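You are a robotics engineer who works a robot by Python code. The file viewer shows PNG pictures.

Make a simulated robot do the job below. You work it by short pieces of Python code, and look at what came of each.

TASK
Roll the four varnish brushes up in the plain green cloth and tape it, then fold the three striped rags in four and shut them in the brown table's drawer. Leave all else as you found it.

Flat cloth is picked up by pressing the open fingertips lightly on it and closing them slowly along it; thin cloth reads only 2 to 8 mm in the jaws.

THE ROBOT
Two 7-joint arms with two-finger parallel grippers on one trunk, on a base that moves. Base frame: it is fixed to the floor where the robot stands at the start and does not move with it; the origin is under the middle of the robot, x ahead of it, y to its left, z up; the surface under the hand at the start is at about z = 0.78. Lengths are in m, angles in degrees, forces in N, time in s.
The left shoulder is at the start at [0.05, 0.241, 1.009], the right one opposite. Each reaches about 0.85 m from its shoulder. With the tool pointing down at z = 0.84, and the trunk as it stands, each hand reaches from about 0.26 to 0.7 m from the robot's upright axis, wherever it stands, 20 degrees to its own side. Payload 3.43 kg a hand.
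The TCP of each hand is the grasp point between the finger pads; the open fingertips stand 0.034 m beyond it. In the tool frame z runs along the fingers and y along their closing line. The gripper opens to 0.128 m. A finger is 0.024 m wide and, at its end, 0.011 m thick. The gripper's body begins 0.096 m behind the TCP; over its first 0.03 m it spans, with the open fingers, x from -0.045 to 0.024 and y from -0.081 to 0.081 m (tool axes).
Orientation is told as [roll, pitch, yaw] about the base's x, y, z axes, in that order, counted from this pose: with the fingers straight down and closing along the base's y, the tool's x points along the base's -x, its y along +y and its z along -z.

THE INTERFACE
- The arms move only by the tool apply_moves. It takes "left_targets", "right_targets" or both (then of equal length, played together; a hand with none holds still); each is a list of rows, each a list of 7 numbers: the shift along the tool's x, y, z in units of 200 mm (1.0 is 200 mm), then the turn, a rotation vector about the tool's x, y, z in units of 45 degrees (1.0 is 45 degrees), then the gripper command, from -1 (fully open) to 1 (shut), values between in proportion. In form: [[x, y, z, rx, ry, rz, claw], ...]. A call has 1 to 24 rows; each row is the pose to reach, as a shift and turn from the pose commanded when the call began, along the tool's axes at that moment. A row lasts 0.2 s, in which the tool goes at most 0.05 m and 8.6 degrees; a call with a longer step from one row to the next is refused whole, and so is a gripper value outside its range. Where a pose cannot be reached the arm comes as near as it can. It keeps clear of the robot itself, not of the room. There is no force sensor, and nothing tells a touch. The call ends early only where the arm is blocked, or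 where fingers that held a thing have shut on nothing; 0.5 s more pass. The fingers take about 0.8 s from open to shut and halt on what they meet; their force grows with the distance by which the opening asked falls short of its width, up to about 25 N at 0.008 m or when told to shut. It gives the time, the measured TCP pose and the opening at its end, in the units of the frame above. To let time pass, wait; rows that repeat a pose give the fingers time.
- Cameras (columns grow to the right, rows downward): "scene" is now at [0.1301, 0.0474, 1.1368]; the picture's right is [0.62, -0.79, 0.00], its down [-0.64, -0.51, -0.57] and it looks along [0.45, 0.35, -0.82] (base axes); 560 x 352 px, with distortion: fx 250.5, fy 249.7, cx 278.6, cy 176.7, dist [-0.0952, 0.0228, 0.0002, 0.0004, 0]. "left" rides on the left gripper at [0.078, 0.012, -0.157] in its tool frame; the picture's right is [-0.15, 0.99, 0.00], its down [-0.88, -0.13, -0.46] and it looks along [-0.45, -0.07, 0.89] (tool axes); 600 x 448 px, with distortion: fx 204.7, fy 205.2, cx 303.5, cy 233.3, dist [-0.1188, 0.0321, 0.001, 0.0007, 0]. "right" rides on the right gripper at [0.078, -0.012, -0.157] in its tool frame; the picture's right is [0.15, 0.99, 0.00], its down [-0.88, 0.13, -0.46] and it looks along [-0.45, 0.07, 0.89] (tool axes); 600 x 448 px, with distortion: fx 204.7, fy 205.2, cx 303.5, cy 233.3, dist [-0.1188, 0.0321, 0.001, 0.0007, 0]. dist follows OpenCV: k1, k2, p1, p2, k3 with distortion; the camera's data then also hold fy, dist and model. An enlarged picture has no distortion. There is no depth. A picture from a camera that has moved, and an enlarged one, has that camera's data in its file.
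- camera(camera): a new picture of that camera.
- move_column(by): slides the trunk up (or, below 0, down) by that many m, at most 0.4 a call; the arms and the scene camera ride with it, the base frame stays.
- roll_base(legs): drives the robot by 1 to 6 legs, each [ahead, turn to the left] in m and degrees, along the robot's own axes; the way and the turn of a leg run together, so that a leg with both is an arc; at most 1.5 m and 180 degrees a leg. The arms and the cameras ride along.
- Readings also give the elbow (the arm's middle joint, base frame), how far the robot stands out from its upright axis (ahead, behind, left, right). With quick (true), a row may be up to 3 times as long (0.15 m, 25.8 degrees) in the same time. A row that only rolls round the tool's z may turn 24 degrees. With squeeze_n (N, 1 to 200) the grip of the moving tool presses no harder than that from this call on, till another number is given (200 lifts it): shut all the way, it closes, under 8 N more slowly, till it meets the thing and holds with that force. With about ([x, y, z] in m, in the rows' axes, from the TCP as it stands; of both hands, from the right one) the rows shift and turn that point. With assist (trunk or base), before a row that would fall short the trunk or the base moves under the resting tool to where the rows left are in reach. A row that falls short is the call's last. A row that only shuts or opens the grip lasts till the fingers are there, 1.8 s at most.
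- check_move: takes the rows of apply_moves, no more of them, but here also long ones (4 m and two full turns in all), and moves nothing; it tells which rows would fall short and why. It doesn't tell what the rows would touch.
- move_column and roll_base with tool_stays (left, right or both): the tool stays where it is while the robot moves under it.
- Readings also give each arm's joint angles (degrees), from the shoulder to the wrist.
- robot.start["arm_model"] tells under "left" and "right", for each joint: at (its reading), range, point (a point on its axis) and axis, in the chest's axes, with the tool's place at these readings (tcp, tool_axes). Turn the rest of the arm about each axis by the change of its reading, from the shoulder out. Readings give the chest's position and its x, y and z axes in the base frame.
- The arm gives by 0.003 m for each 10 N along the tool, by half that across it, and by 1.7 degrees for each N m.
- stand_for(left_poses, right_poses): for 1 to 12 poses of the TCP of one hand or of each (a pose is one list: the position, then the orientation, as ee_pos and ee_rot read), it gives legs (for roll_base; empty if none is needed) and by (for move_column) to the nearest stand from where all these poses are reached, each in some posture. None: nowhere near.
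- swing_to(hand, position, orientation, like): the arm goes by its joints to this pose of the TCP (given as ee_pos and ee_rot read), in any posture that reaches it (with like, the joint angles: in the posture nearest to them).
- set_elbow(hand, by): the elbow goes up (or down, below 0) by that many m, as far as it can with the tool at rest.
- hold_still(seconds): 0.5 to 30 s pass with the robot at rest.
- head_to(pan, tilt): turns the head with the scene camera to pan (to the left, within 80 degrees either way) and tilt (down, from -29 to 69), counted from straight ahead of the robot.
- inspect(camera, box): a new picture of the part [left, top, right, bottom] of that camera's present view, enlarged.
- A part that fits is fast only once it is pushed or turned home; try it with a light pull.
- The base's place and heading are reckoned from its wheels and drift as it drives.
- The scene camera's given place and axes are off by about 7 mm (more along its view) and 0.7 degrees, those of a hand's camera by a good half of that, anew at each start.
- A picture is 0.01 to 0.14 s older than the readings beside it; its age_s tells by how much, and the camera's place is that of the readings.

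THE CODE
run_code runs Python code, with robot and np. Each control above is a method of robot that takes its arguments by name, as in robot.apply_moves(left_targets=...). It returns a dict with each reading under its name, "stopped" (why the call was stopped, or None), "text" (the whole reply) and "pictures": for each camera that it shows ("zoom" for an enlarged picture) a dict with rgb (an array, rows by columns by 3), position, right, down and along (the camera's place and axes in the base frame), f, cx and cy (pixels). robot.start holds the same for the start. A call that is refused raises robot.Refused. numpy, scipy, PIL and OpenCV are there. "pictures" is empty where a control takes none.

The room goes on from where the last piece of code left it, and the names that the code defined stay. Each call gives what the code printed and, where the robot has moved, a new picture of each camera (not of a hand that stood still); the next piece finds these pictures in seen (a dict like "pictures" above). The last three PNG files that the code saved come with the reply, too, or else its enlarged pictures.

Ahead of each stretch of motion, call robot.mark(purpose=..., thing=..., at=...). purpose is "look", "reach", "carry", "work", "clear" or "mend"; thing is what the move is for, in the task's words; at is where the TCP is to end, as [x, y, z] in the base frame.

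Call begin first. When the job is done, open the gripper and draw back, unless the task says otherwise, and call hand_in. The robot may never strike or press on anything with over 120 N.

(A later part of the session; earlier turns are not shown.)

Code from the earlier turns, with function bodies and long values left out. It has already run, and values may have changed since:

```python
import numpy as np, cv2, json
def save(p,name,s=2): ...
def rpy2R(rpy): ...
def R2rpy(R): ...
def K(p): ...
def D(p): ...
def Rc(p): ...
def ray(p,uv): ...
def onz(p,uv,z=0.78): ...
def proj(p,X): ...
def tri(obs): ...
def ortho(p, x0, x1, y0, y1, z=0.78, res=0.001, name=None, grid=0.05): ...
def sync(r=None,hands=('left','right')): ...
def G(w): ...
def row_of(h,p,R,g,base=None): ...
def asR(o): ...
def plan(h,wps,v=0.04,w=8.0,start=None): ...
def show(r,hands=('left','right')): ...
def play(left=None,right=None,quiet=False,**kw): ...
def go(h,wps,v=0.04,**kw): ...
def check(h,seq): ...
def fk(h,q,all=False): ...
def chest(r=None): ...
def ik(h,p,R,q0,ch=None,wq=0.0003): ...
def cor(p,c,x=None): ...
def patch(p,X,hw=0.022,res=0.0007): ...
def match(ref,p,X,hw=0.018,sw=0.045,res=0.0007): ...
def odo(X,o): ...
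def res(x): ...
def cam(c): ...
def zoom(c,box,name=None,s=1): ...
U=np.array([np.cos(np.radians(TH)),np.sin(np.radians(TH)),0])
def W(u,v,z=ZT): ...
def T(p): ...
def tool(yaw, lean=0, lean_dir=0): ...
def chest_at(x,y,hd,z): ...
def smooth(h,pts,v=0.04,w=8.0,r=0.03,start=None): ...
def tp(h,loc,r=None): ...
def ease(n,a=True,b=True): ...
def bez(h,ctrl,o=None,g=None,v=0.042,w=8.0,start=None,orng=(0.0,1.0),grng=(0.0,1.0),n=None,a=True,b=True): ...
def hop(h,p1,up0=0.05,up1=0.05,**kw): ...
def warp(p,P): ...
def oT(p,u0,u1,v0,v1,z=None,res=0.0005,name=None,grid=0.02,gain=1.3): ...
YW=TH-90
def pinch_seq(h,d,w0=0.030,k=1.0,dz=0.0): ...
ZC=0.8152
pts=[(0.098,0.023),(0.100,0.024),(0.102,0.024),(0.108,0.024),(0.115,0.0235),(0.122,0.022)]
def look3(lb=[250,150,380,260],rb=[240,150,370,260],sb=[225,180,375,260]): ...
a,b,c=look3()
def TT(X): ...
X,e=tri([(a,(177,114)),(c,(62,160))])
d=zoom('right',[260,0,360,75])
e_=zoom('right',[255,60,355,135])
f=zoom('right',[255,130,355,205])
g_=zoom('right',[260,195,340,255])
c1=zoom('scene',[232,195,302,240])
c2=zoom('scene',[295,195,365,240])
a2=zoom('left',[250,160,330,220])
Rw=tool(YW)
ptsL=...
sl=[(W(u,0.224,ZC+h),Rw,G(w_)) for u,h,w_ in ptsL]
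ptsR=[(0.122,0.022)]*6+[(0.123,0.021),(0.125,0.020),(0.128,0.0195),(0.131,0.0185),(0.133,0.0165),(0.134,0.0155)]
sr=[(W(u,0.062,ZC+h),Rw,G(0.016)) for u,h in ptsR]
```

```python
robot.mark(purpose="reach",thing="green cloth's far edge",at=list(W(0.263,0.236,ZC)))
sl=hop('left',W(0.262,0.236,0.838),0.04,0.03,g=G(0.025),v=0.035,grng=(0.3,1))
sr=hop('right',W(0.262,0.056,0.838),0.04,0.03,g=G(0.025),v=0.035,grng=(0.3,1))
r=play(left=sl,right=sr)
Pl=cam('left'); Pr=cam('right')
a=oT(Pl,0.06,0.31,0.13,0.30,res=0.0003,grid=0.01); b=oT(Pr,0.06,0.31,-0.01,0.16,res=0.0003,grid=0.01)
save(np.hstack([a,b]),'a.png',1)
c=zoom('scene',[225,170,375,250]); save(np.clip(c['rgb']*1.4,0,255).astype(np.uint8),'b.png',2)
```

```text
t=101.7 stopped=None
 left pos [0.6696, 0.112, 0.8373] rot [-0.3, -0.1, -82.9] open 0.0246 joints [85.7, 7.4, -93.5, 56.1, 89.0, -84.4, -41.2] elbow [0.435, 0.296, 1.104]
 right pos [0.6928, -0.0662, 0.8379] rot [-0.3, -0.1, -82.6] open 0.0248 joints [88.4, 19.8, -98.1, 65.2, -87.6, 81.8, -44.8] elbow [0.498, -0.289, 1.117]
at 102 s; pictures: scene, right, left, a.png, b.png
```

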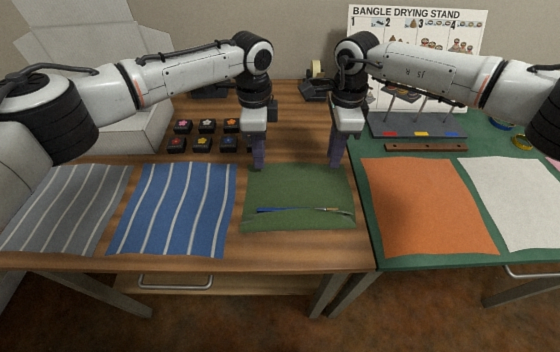

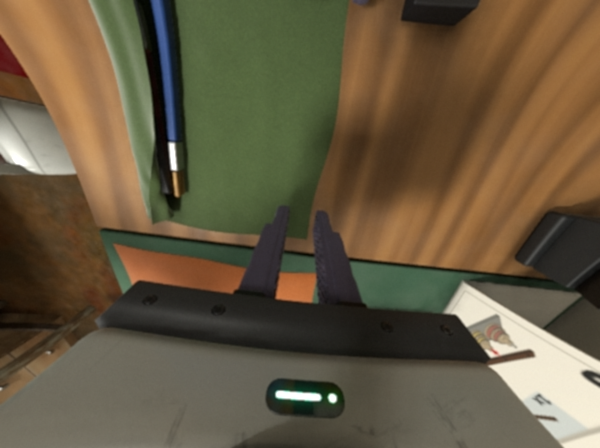

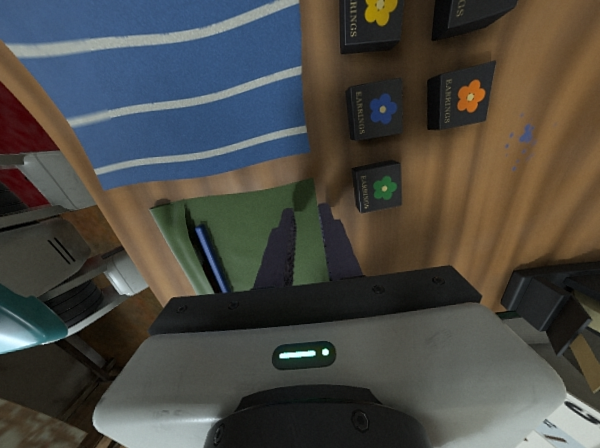

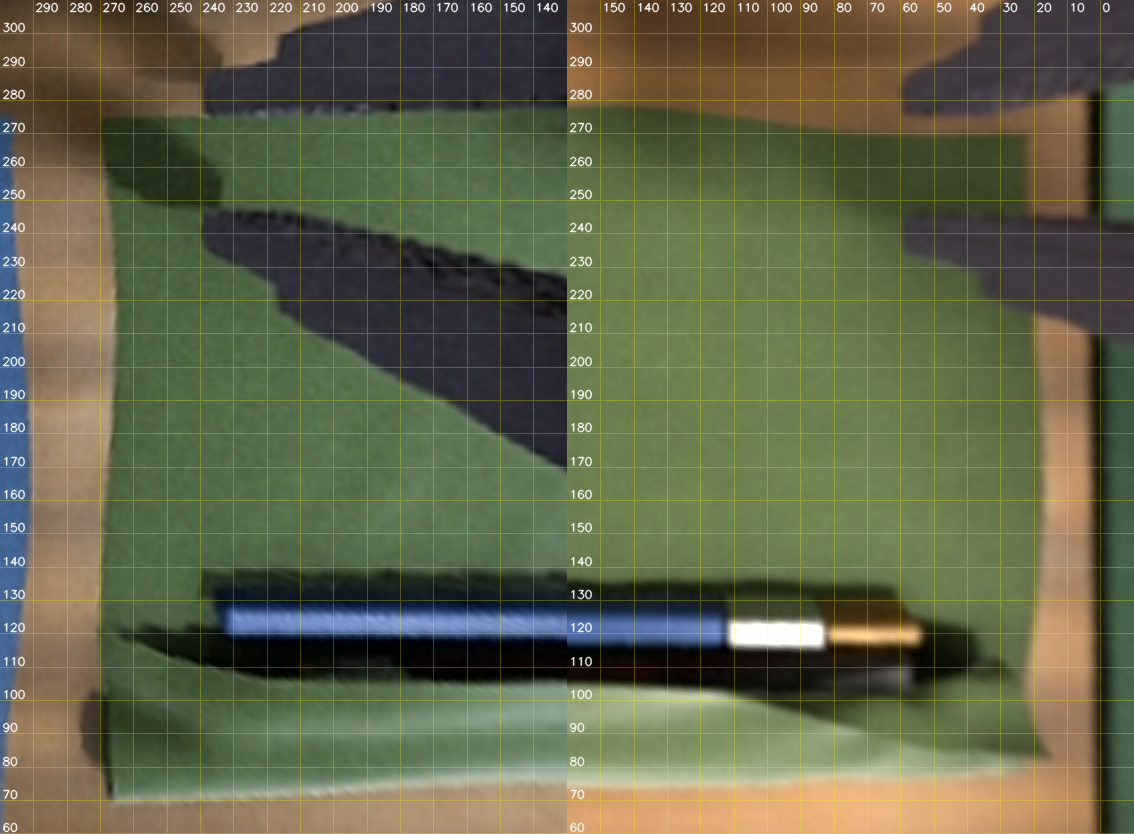

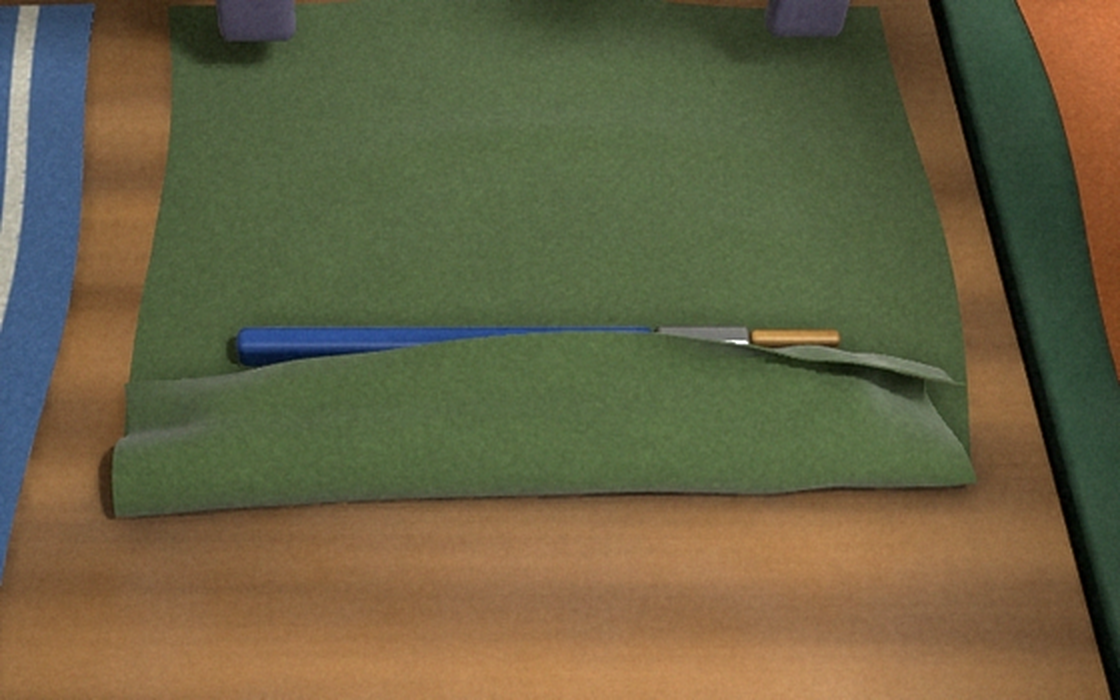

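```python
sl=plan('left',[dict(p=W(0.2615,0.236,0.820),v=0.012),dict(p=W(0.2615,0.236,0.8132),v=0.004)])
sr=plan('right',[dict(p=W(0.256,0.056,0.820),v=0.012),dict(p=W(0.256,0.056,0.8132),v=0.004)])
r=play(left=sl,right=sr,quiet=True); print(T(r['left_ee_pos']),T(r['right_ee_pos']))
robot.mark(purpose="work",thing="green cloth's far edge",at=list(W(0.252,0.236,ZC)))
r=play(left=pinch_seq('left',-U,0.025,k=0.8,dz=0.0003),right=pinch_seq('right',-U,0.025,k=0.8,dz=0.0003))
print(T(r['left_ee_pos']),T(r['right_ee_pos']))
look3(sb=[225,150,375,240]);
```

```text
[0.2612 0.2357 0.8155] [0.2553 0.0558 0.8152]
t=104.2 stopped=None
 left pos [0.662, 0.1103, 0.8155] rot [0.1, -0.2, -82.9] open 0.0016 joints [83.4, 8.5, -93.9, 58.8, 87.0, -82.2, -39.3] elbow [0.433, 0.302, 1.091]
 right pos [0.6787, -0.0674, 0.8152] rot [0.4, 0.1, -82.7] open 0.0018 joints [86.5, 21.8, -99.1, 70.2, -89.8, 78.9, -41.4] elbow [0.496, -0.3, 1.107]
[0.2531 0.2348 0.8155] [0.2471 0.0565 0.8152]
at 104 s; pictures: scene, right, left, a.png, b.png
```

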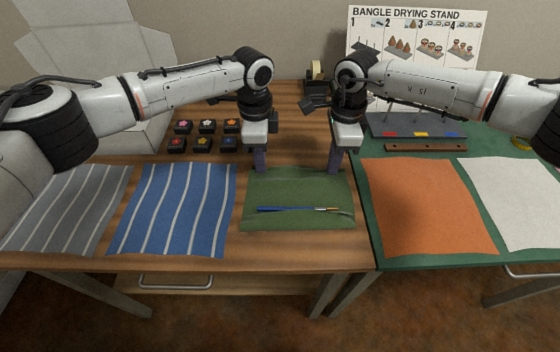

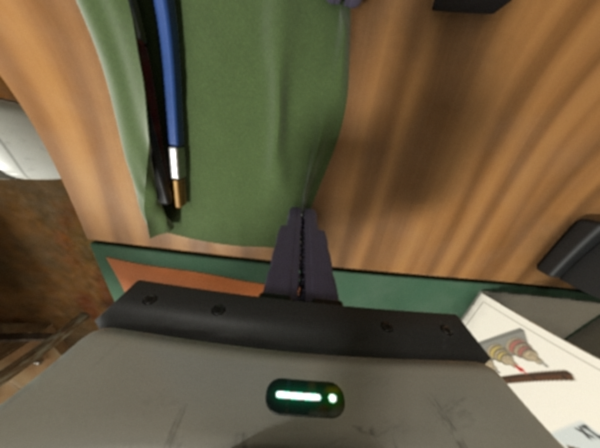

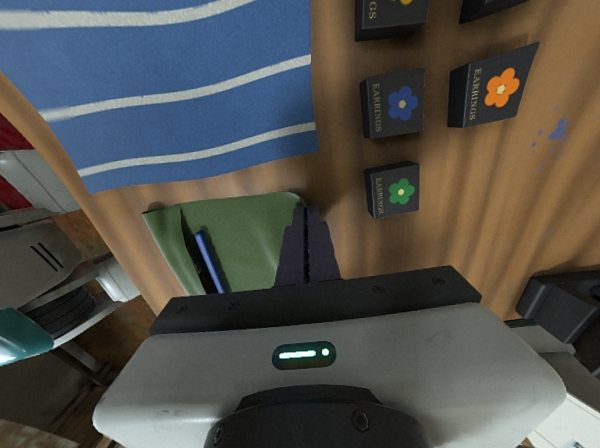

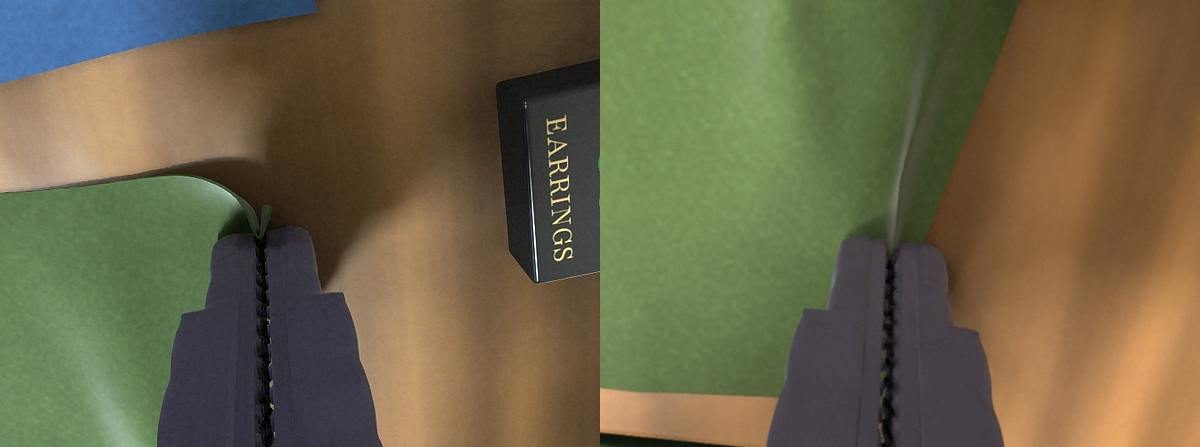

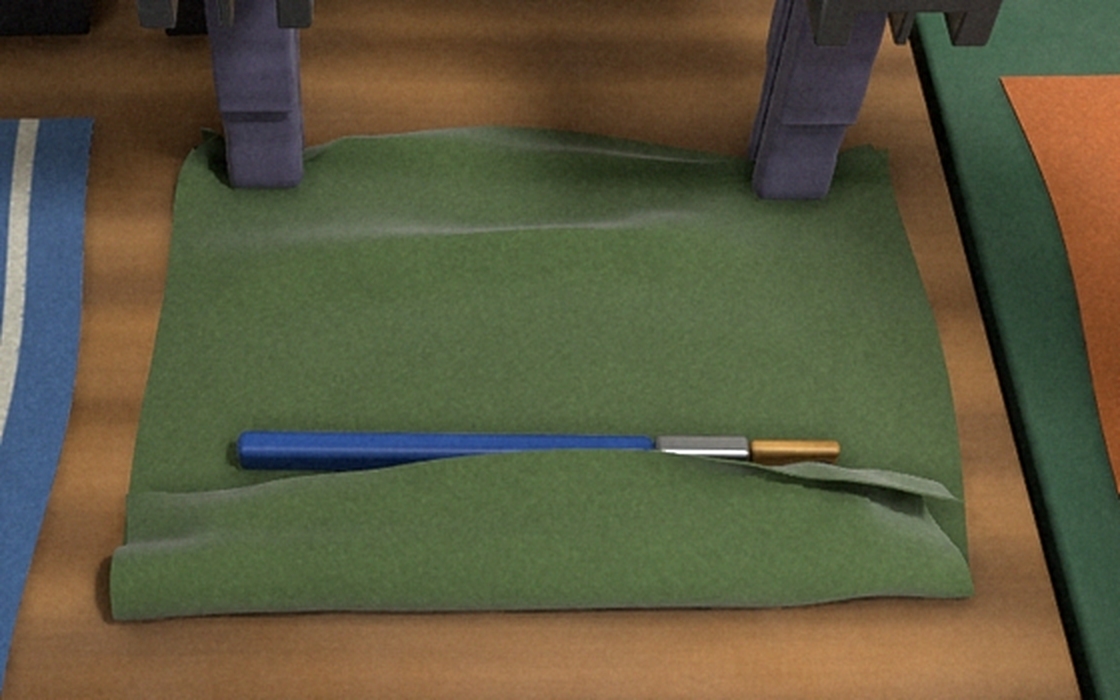

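```python
def arc2(u0,L,v):
    out=[]
    for th in (6,16,30,46,62,78,92):
        t=np.radians(th); out.append((W(u0+L*np.cos(t),v,ZC+L*np.sin(t)),Rw,1.0))
    L2=L-0.014
    for th,du in ((106,0.002),(120,0.004),(133,0.006),(145,0.007)):
        t=np.radians(th); out.append((W(u0-du+(L2+du)*np.cos(t),v,ZC+0.014+(L2+du)*np.sin(t)),Rw,1.0))
    return out
robot.mark(purpose="work",thing="green cloth, round the brushes",at=list(W(0.03,0.235,ZC+0.02)))
r=play(left=arc2(0.136,0.116,0.235),right=arc2(0.133,0.113,0.0565))
print(T(r['left_ee_pos']),T(r['right_ee_pos']))
look3(lb=[250,130,430,265],rb=[240,130,420,265]);
```

```text
t=107.0 stopped=None
 left pos [0.4493, 0.0839, 0.8916] rot [-0.3, -0.2, -82.8] open 0.0016 joints [91.3, 24.2, -91.3, 116.8, 91.0, -88.6, 2.5] elbow [0.406, 0.382, 1.134]
 right pos [0.4718, -0.0934, 0.8903] rot [0.0, -0.2, -82.7] open 0.0018 joints [96.2, 40.0, -96.9, 125.0, -87.8, 85.1, -5.4] elbow [0.462, -0.392, 1.152]
[0.0388 0.2357 0.8916] [0.0386 0.057  0.8903]
at 107 s; pictures: scene, right, left, a.png, b.png
```

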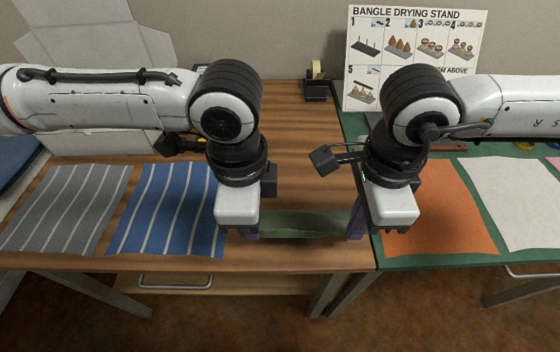

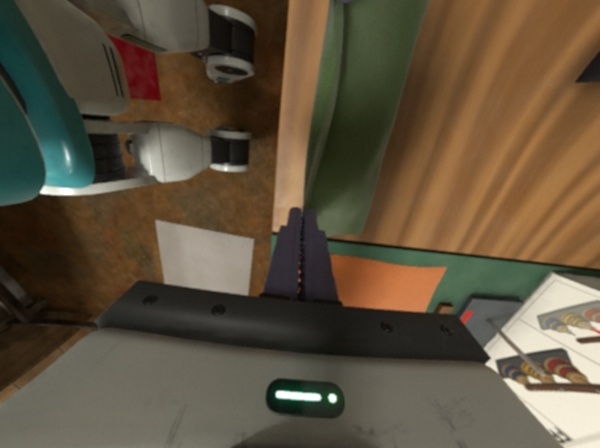

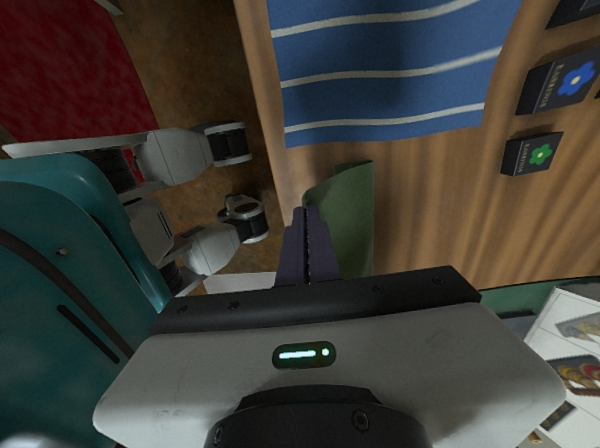

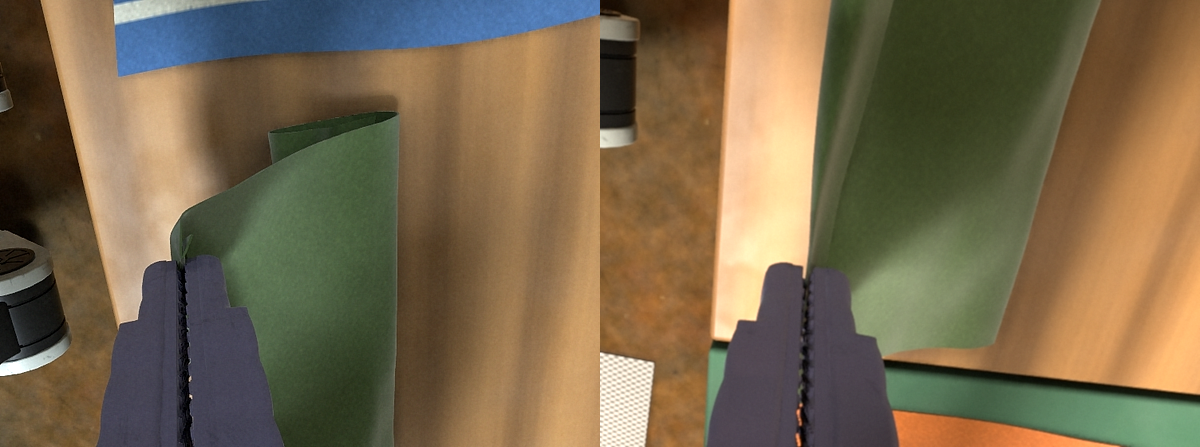

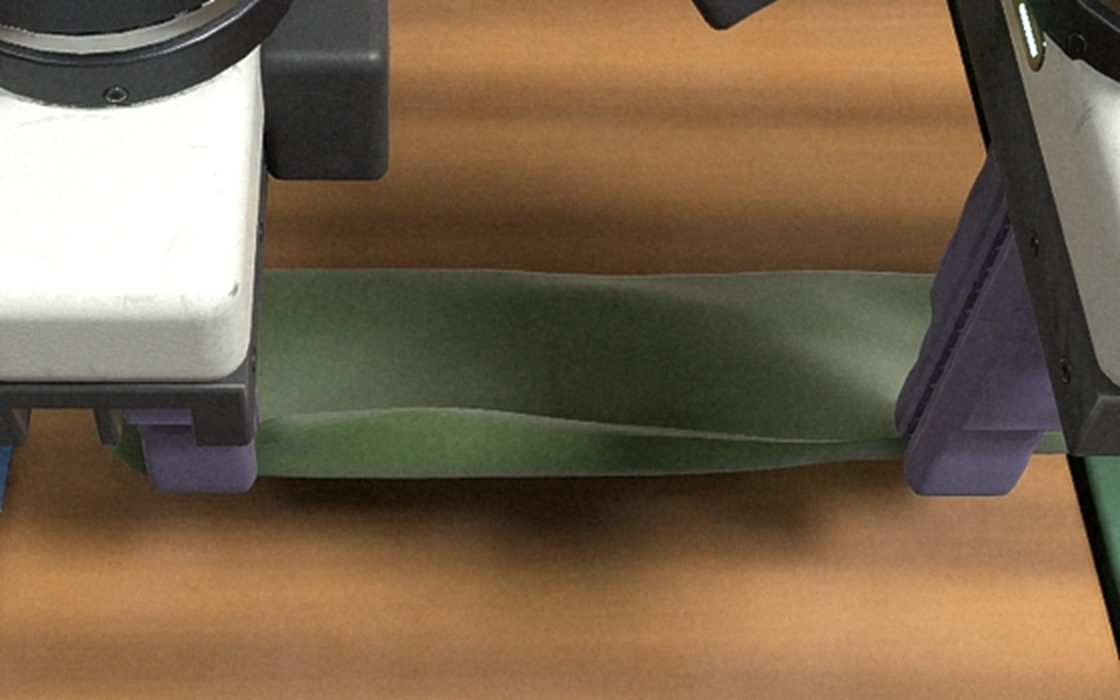

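```python
pts=[(0.026,0.056),(0.017,0.037),(0.013,0.020),(0.013,0.008)]
r=play(left=[(W(u,0.235,ZC+h),Rw,1.0) for u,h in pts],right=[(W(u,0.0565,ZC+h),Rw,1.0) for u,h in pts])
a,b,c=look3(lb=[250,120,450,270],rb=[240,120,440,270],sb=[220,200,380,290])
Pl=cam('left'); Pr=cam('right')
a=oT(Pl,-0.03,0.16,0.13,0.30,z=0.792,res=0.0003,grid=0.01); b=oT(Pr,-0.03,0.16,-0.01,0.16,z=0.792,res=0.0003,grid=0.01)
save(np.hstack([a,b]),'c.png',1)
```

```text
t=108.2 stopped=None
 left pos [0.4229, 0.0798, 0.8227] rot [-0.2, -0.1, -82.9] open 0.0016 joints [85.5, 23.3, -99.1, 120.2, 81.1, -82.6, 7.7] elbow [0.407, 0.378, 1.1]
 right pos [0.4464, -0.0968, 0.8231] rot [0.0, -0.2, -82.7] open 0.0018 joints [89.9, 39.4, -104.5, 128.6, -99.2, 78.9, 0.0] elbow [0.464, -0.39, 1.121]
at 114 s; pictures: scene, right, left, a.png, b.png, c.png
```

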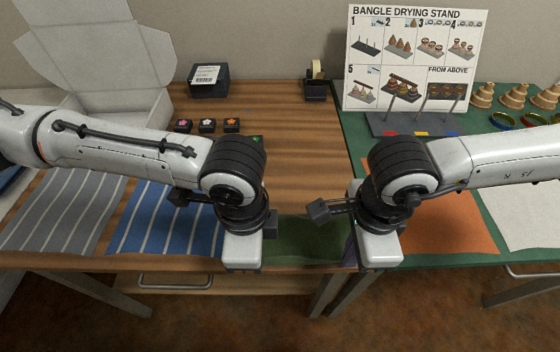

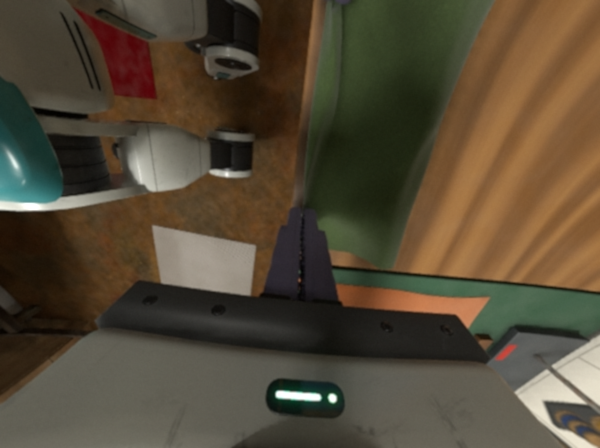

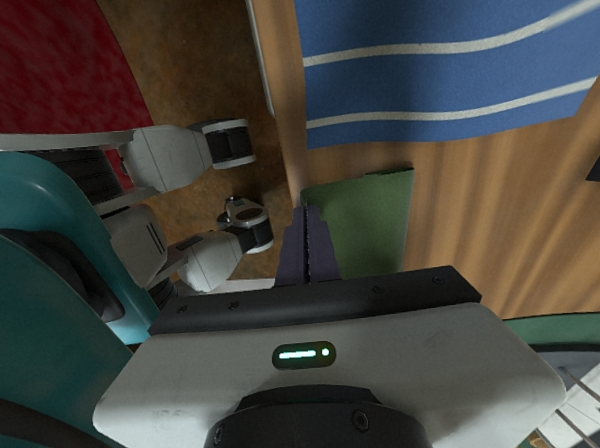

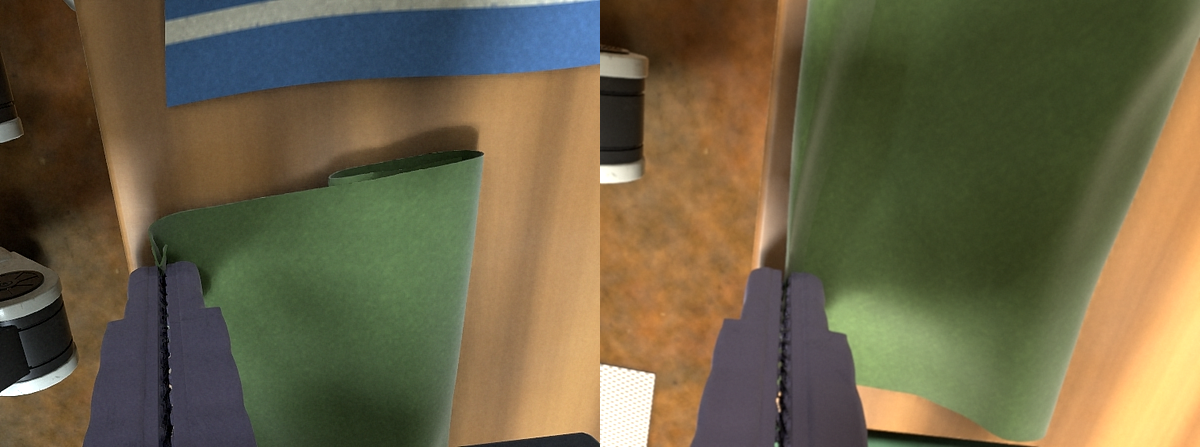

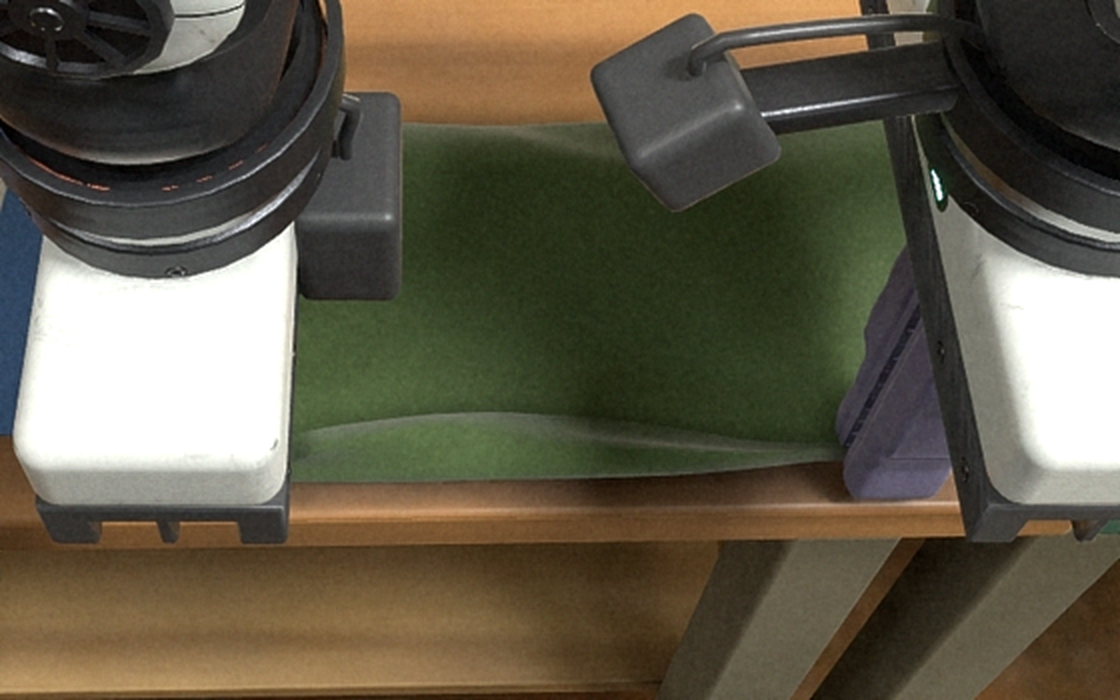

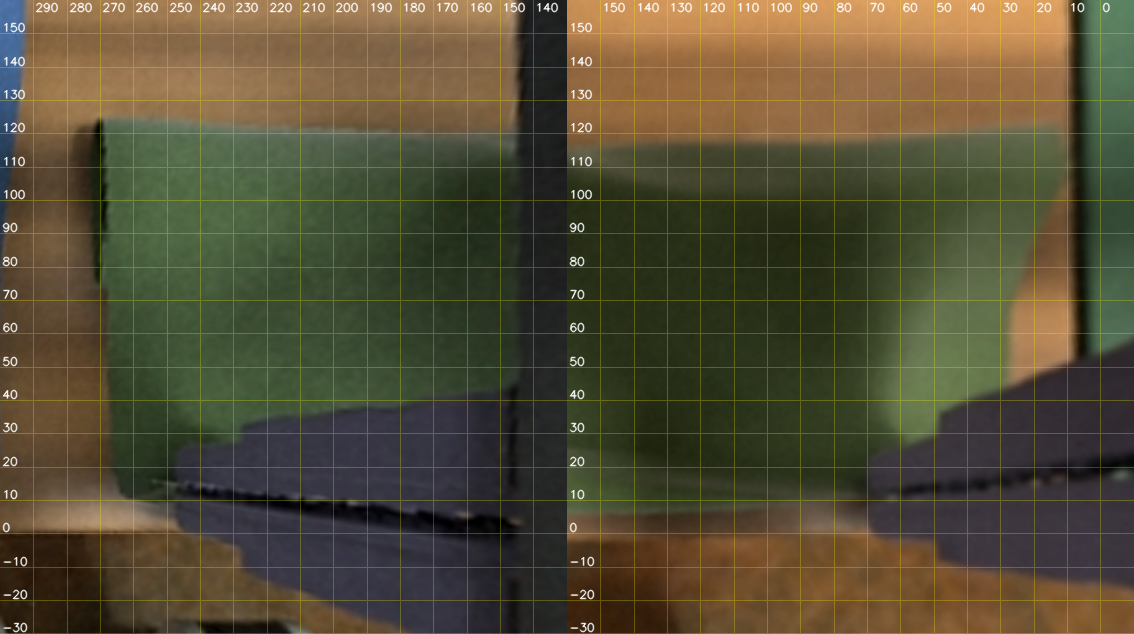

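```python
robot.mark(purpose="clear",thing="green cloth's edge",at=list(W(0.02,0.235,ZC+0.035)))
pts=[(0.012,0.005,0.024),(0.012,0.005,0.024),(0.012,0.006,0.024),(0.012,0.020,0.024),(0.022,0.036,0.024)]
r=play(left=[(W(u,0.235,ZC+h),Rw,G(w_)) for u,h,w_ in pts],right=[(W(u,0.0565,ZC+h),Rw,G(w_)) for u,h,w_ in pts])
a,b,c=look3(lb=[250,130,430,265],rb=[240,120,440,270],sb=[220,200,380,290])
d=zoom('right',[270,0,450,135],'c.png',1)
```

```text
t=115.0 stopped=None
 left pos [0.4322, 0.0811, 0.851] rot [-0.3, 0.1, -82.8] open 0.0237 joints [88.2, 23.6, -95.9, 119.3, 85.5, -85.1, 5.9] elbow [0.407, 0.379, 1.115]
 right pos [0.4544, -0.096, 0.8514] rot [0.0, -0.2, -82.7] open 0.0237 joints [92.9, 39.9, -101.3, 128.1, -94.1, 81.4, -1.9] elbow [0.463, -0.392, 1.135]
at 115 s; pictures: scene, right, left, a.png, b.png, c.png
```

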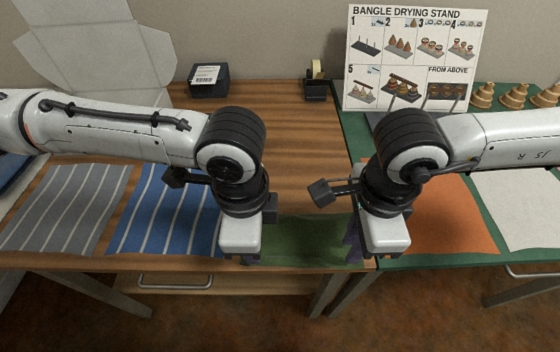

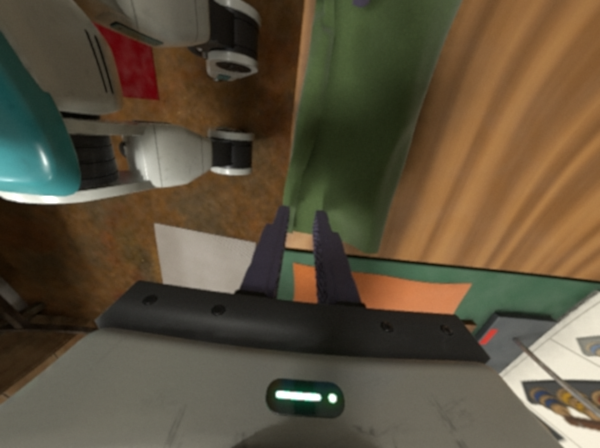

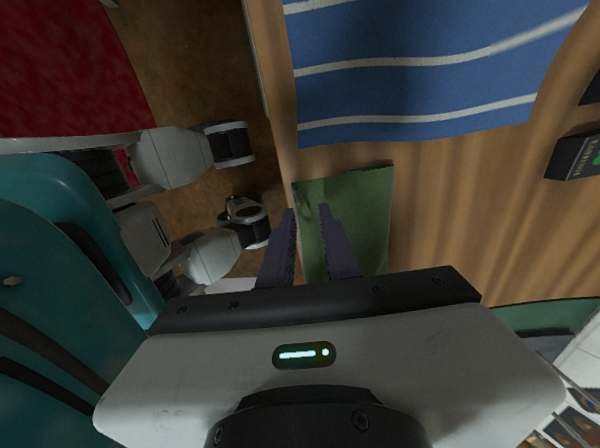

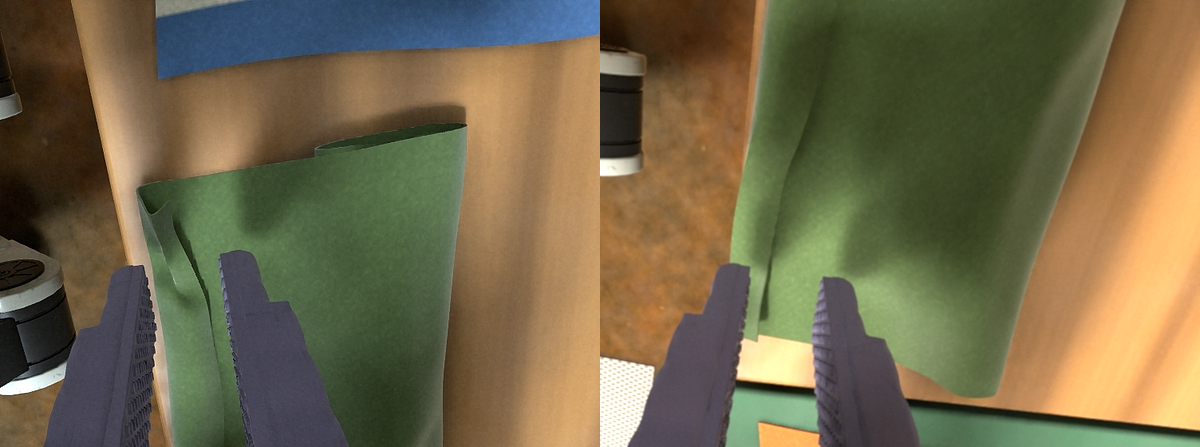

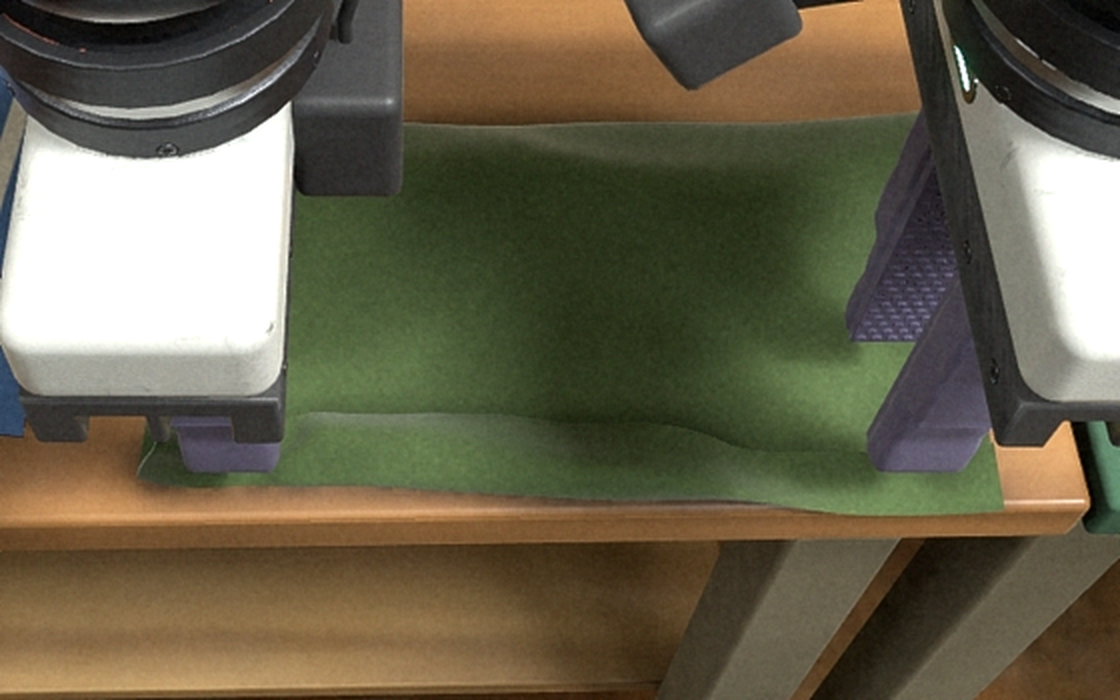

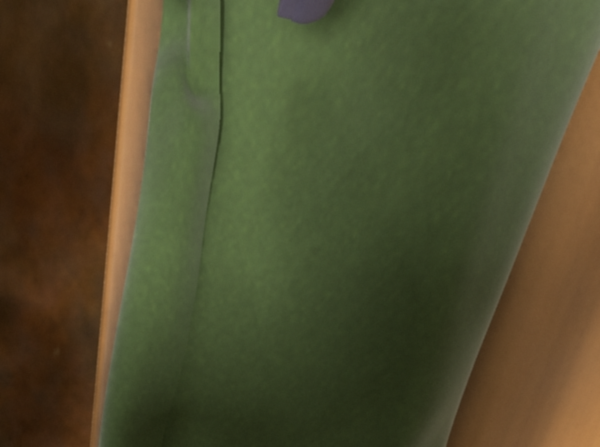

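```python
robot.mark(purpose="work",thing="green cloth's hem",at=list(W(0.002,0.225,ZC+0.002)))
pts=[(0.036,0.036,0.012),(0.049,0.026,0.0),(0.052,0.013,0),(0.050,0.004,0),(0.042,0.0018,0),(0.031,0.0015,0),(0.020,0.0015,0),(0.009,0.0015,0),(0.000,0.0012,0),(-0.003,0.0008,0)]
r=play(left=[(W(u,0.225,ZC+h),Rw,G(w_)) for u,h,w_ in pts],right=[(W(u-0.002,0.060,ZC+h),Rw,G(w_)) for u,h,w_ in pts])
a,b,c=look3(lb=[250,130,450,280],rb=[240,120,440,270],sb=[220,200,380,300])
d=zoom('right',[270,0,450,135],'c.png',1)
```

```text
t=117.3 stopped=None
 left pos [0.4085, 0.0681, 0.8156] rot [-0.2, 0.1, -82.8] open 0.0000 joints [83.3, 20.9, -99.3, 121.1, 78.8, -83.4, 11.3] elbow [0.411, 0.366, 1.09]
 right pos [0.4276, -0.0965, 0.8159] rot [0.1, -0.2, -82.7] open 0.0000 joints [88.3, 38.8, -105.4, 131.5, -102.2, 78.8, 3.9] elbow [0.465, -0.387, 1.115]
at 117 s; pictures: scene, right, left, a.png, b.png, c.png
```

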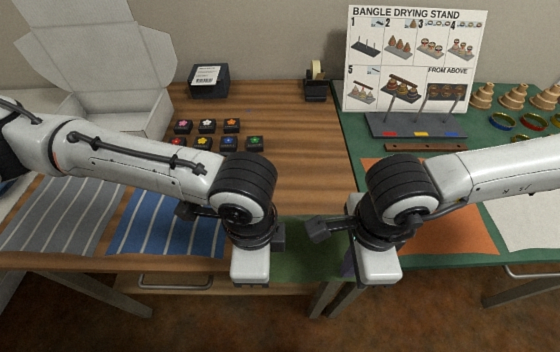

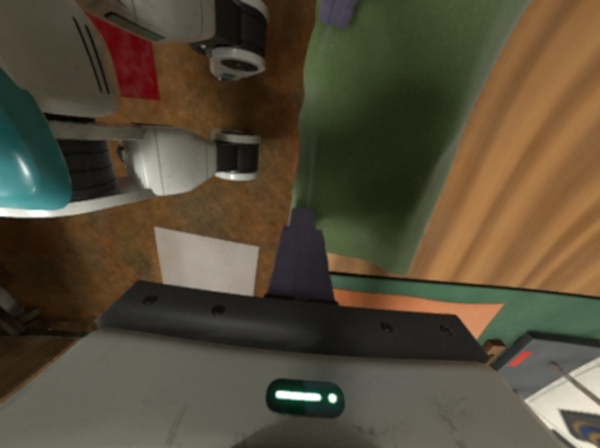

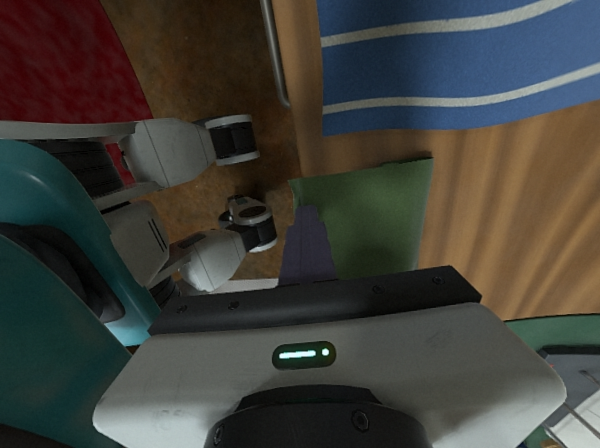

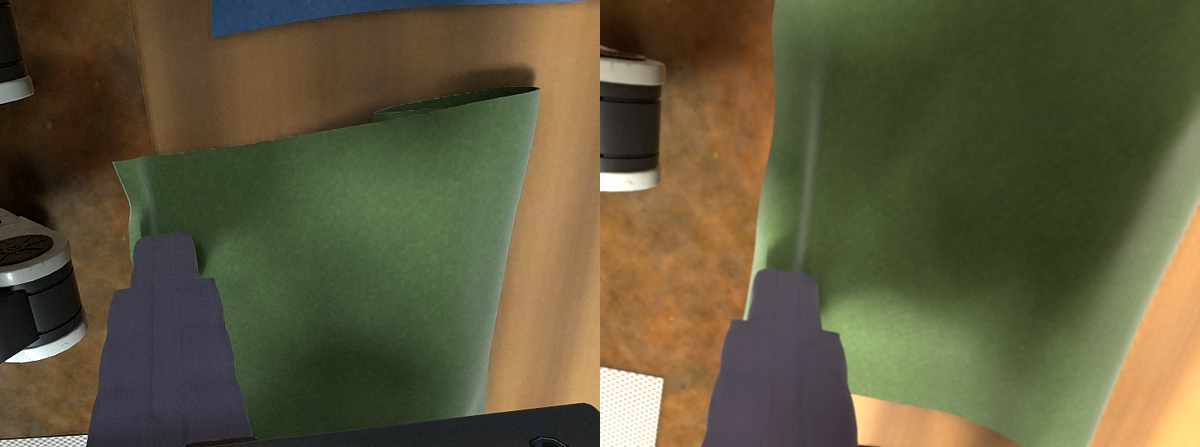

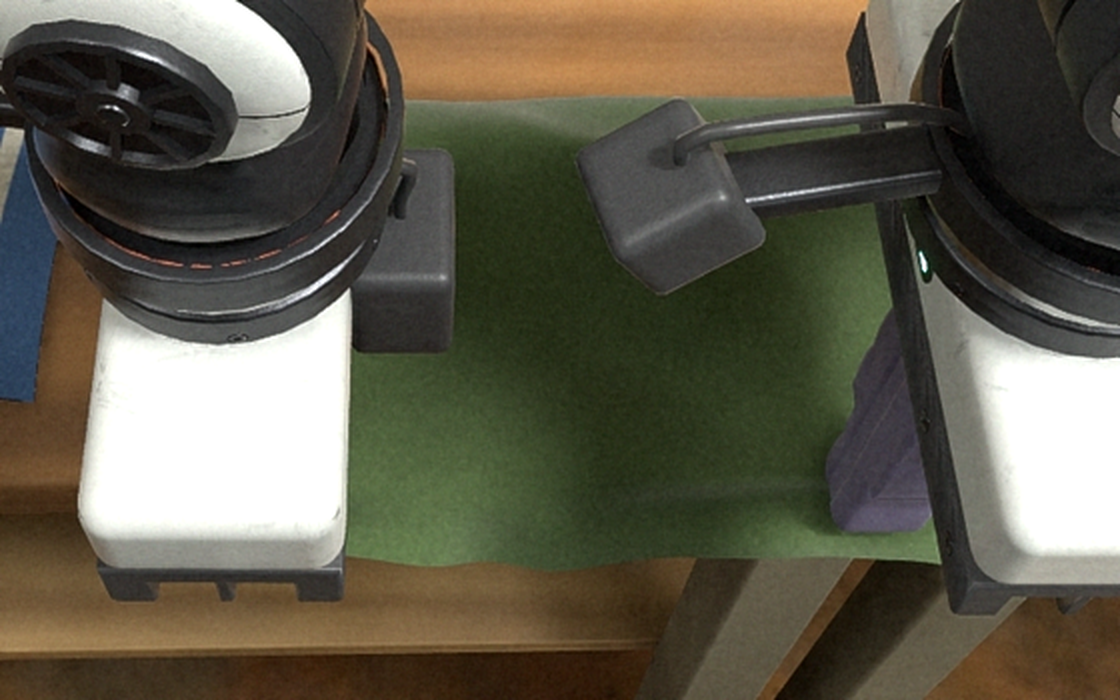

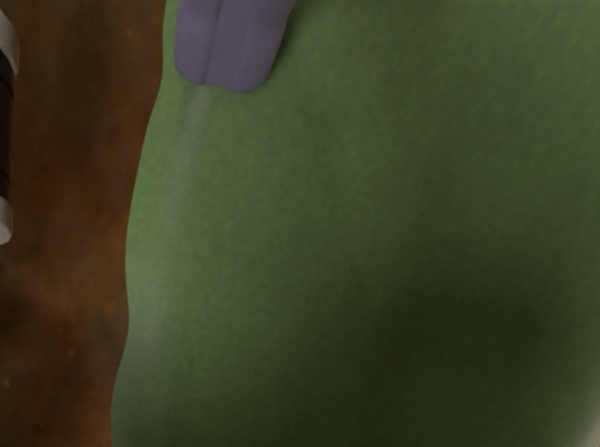

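```python
robot.mark(purpose="reach",thing="wrapped brushes",at=list(W(0.098,0.148,ZC+0.002)))
sl=hop('left',W(0.13,0.36,0.87),0.06,0.0,v=0.035,g=G(0.025),n=10)
sr=hop('right',W(0.098,0.148,ZC+0.034),0.06,0.03,g=G(0.058),v=0.03,n=10,grng=(0.2,0.8))
r=play(left=sl,right=sr)
Pl=cam('left'); Pr=cam('right')
a=oT(Pr,-0.03,0.16,0.0,0.30,z=0.792,res=0.0003,grid=0.01,name='c.png')
a,b,c=look3(lb=[220,190,400,325],rb=[220,100,420,290],sb=[220,200,380,300])
```

```text
t=119.9 stopped=None
 left pos [0.5234, 0.2188, 0.8696] rot [-0.1, 0.2, -82.9] open 0.0237 joints [89.6, 42.3, -94.5, 107.2, 88.3, -85.7, -25.1] elbow [0.347, 0.46, 1.129]
 right pos [0.5187, 0.0047, 0.8493] rot [-0.2, -0.3, -82.6] open 0.0580 joints [90.2, 20.0, -98.8, 102.4, -91.6, 81.8, -7.6] elbow [0.498, -0.29, 1.131]
at 120 s; pictures: scene, right, left, c.png, a.png, b.png
```

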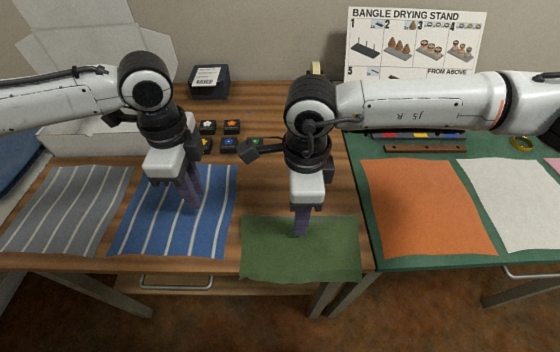

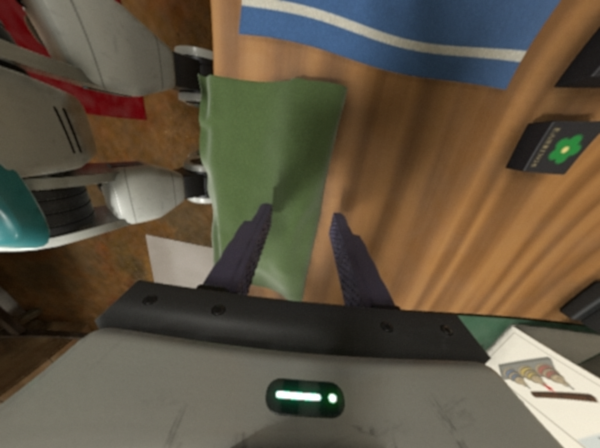

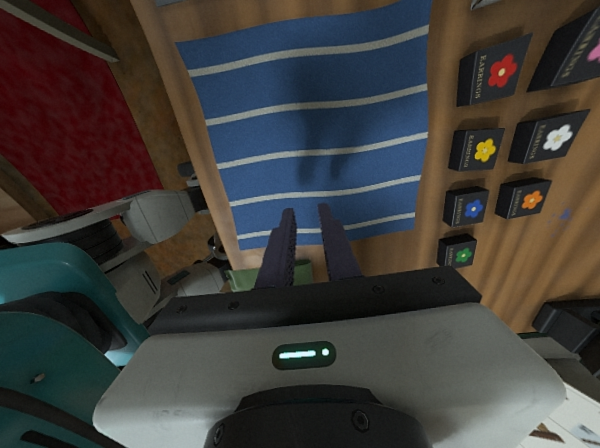

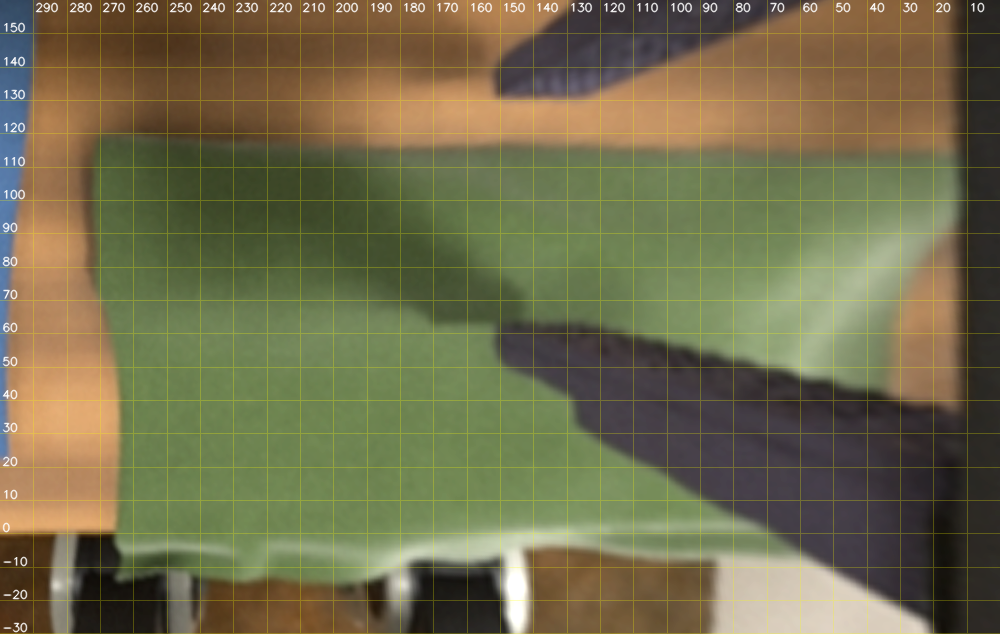

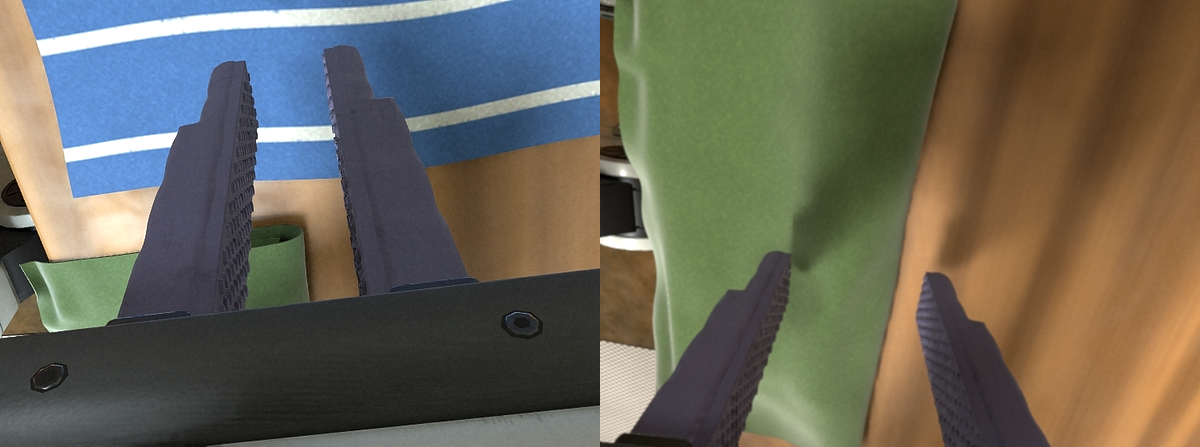

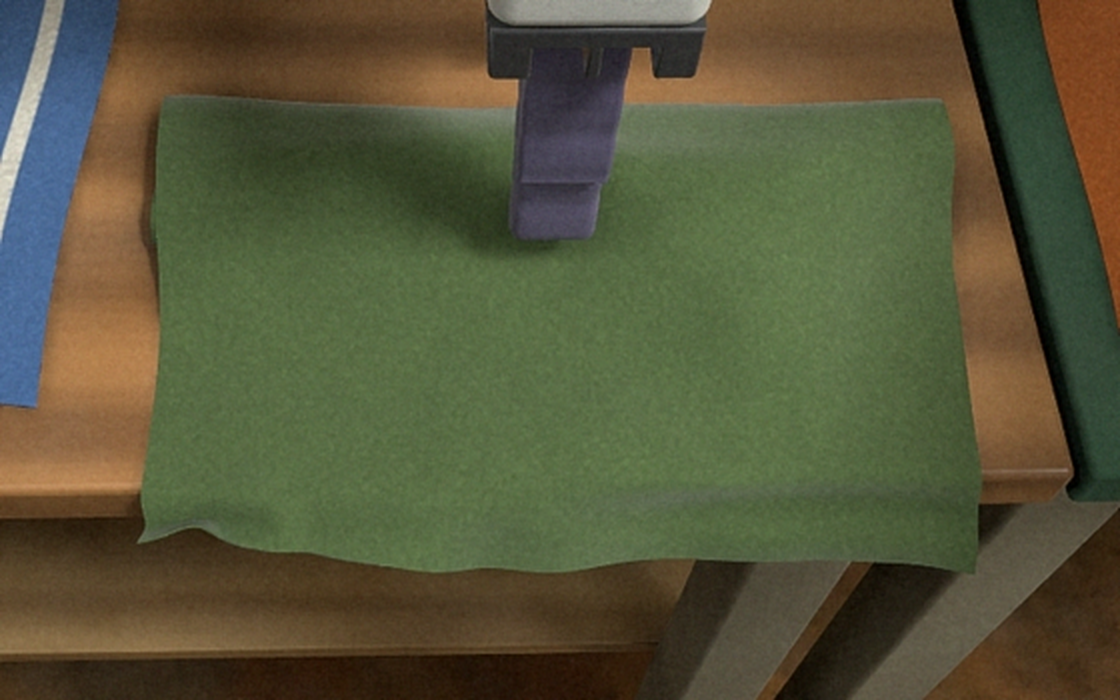

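```python
r=go('right',[dict(p=W(0.094,0.148,ZC+0.012),v=0.012),dict(p=W(0.094,0.148,ZC+0.0016),v=0.005)],quiet=True); print(T(r['right_ee_pos']))
r=go('right',[dict(g=G(0.030),n=6),dict(g=1.0)],squeeze_n=16); print(T(r['right_ee_pos']))
a,b,c=look3(lb=[220,210,350,305],rb=[220,60,420,300],sb=[220,190,380,290])
```

```text
[0.0937 0.1484 0.8167]
STOPPED clock: 123.9
left_ee_pos: [0.5233, 0.2186, 0.8698]
left_ee_rot: [0.0, 0.2, -82.9]
left_opening: 0.0237
left_joint angles: [89.7, 42.3, -94.5, 107.3, 88.2, -85.8, -25.0]
left_elbow: [0.347, 0.46, 1.13]
right_ee_pos: [0.5148, 0.004, 0.8171]
right_ee_rot: [-0.2, -0.1, -82.7]
right_opening: 0.0294
right_joint angles: [87.0, 19.8, -101.1, 102.2, -95.2, 78.9, -6.9]
right_elbow: [0.498, -0.29, 1.113]
right joints allow a turn about the tool's z of: [180.0, -160.0]
trunk travel left (down, up): [-0.304, 0.097]
robot x, y, heading: [0.1122, -0.0071, 7.3]
stands out: [0.5, 0.28, 0.5, 0.38]
chest position: [0.1115, -0.0081, 1.1325]
chest axes: [[0.9921, 0.1251, 0.0001], [-0.1251, 0.9921, 0.0], [-0.0001, 0.0, 1.0]]
head pan, tilt: [0.1, 52.1]
stopped in row 6 (right hand): the held thing left the tool; the commanded pose is now the measured one
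t=123.9 stopped=stopped in row 6 (right hand): the held thing left the tool; the commanded pose is now the measured one
 right pos [0.5148, 0.004, 0.8171] rot [-0.2, -0.1, -82.7] open 0.0294 joints [87.0, 19.8, -101.1, 102.2, -95.2, 78.9, -6.9] elbow [0.498, -0.29, 1.113]
[0.0936 0.1481 0.8171]
at 124 s; pictures: scene, right, a.png, b.png
```

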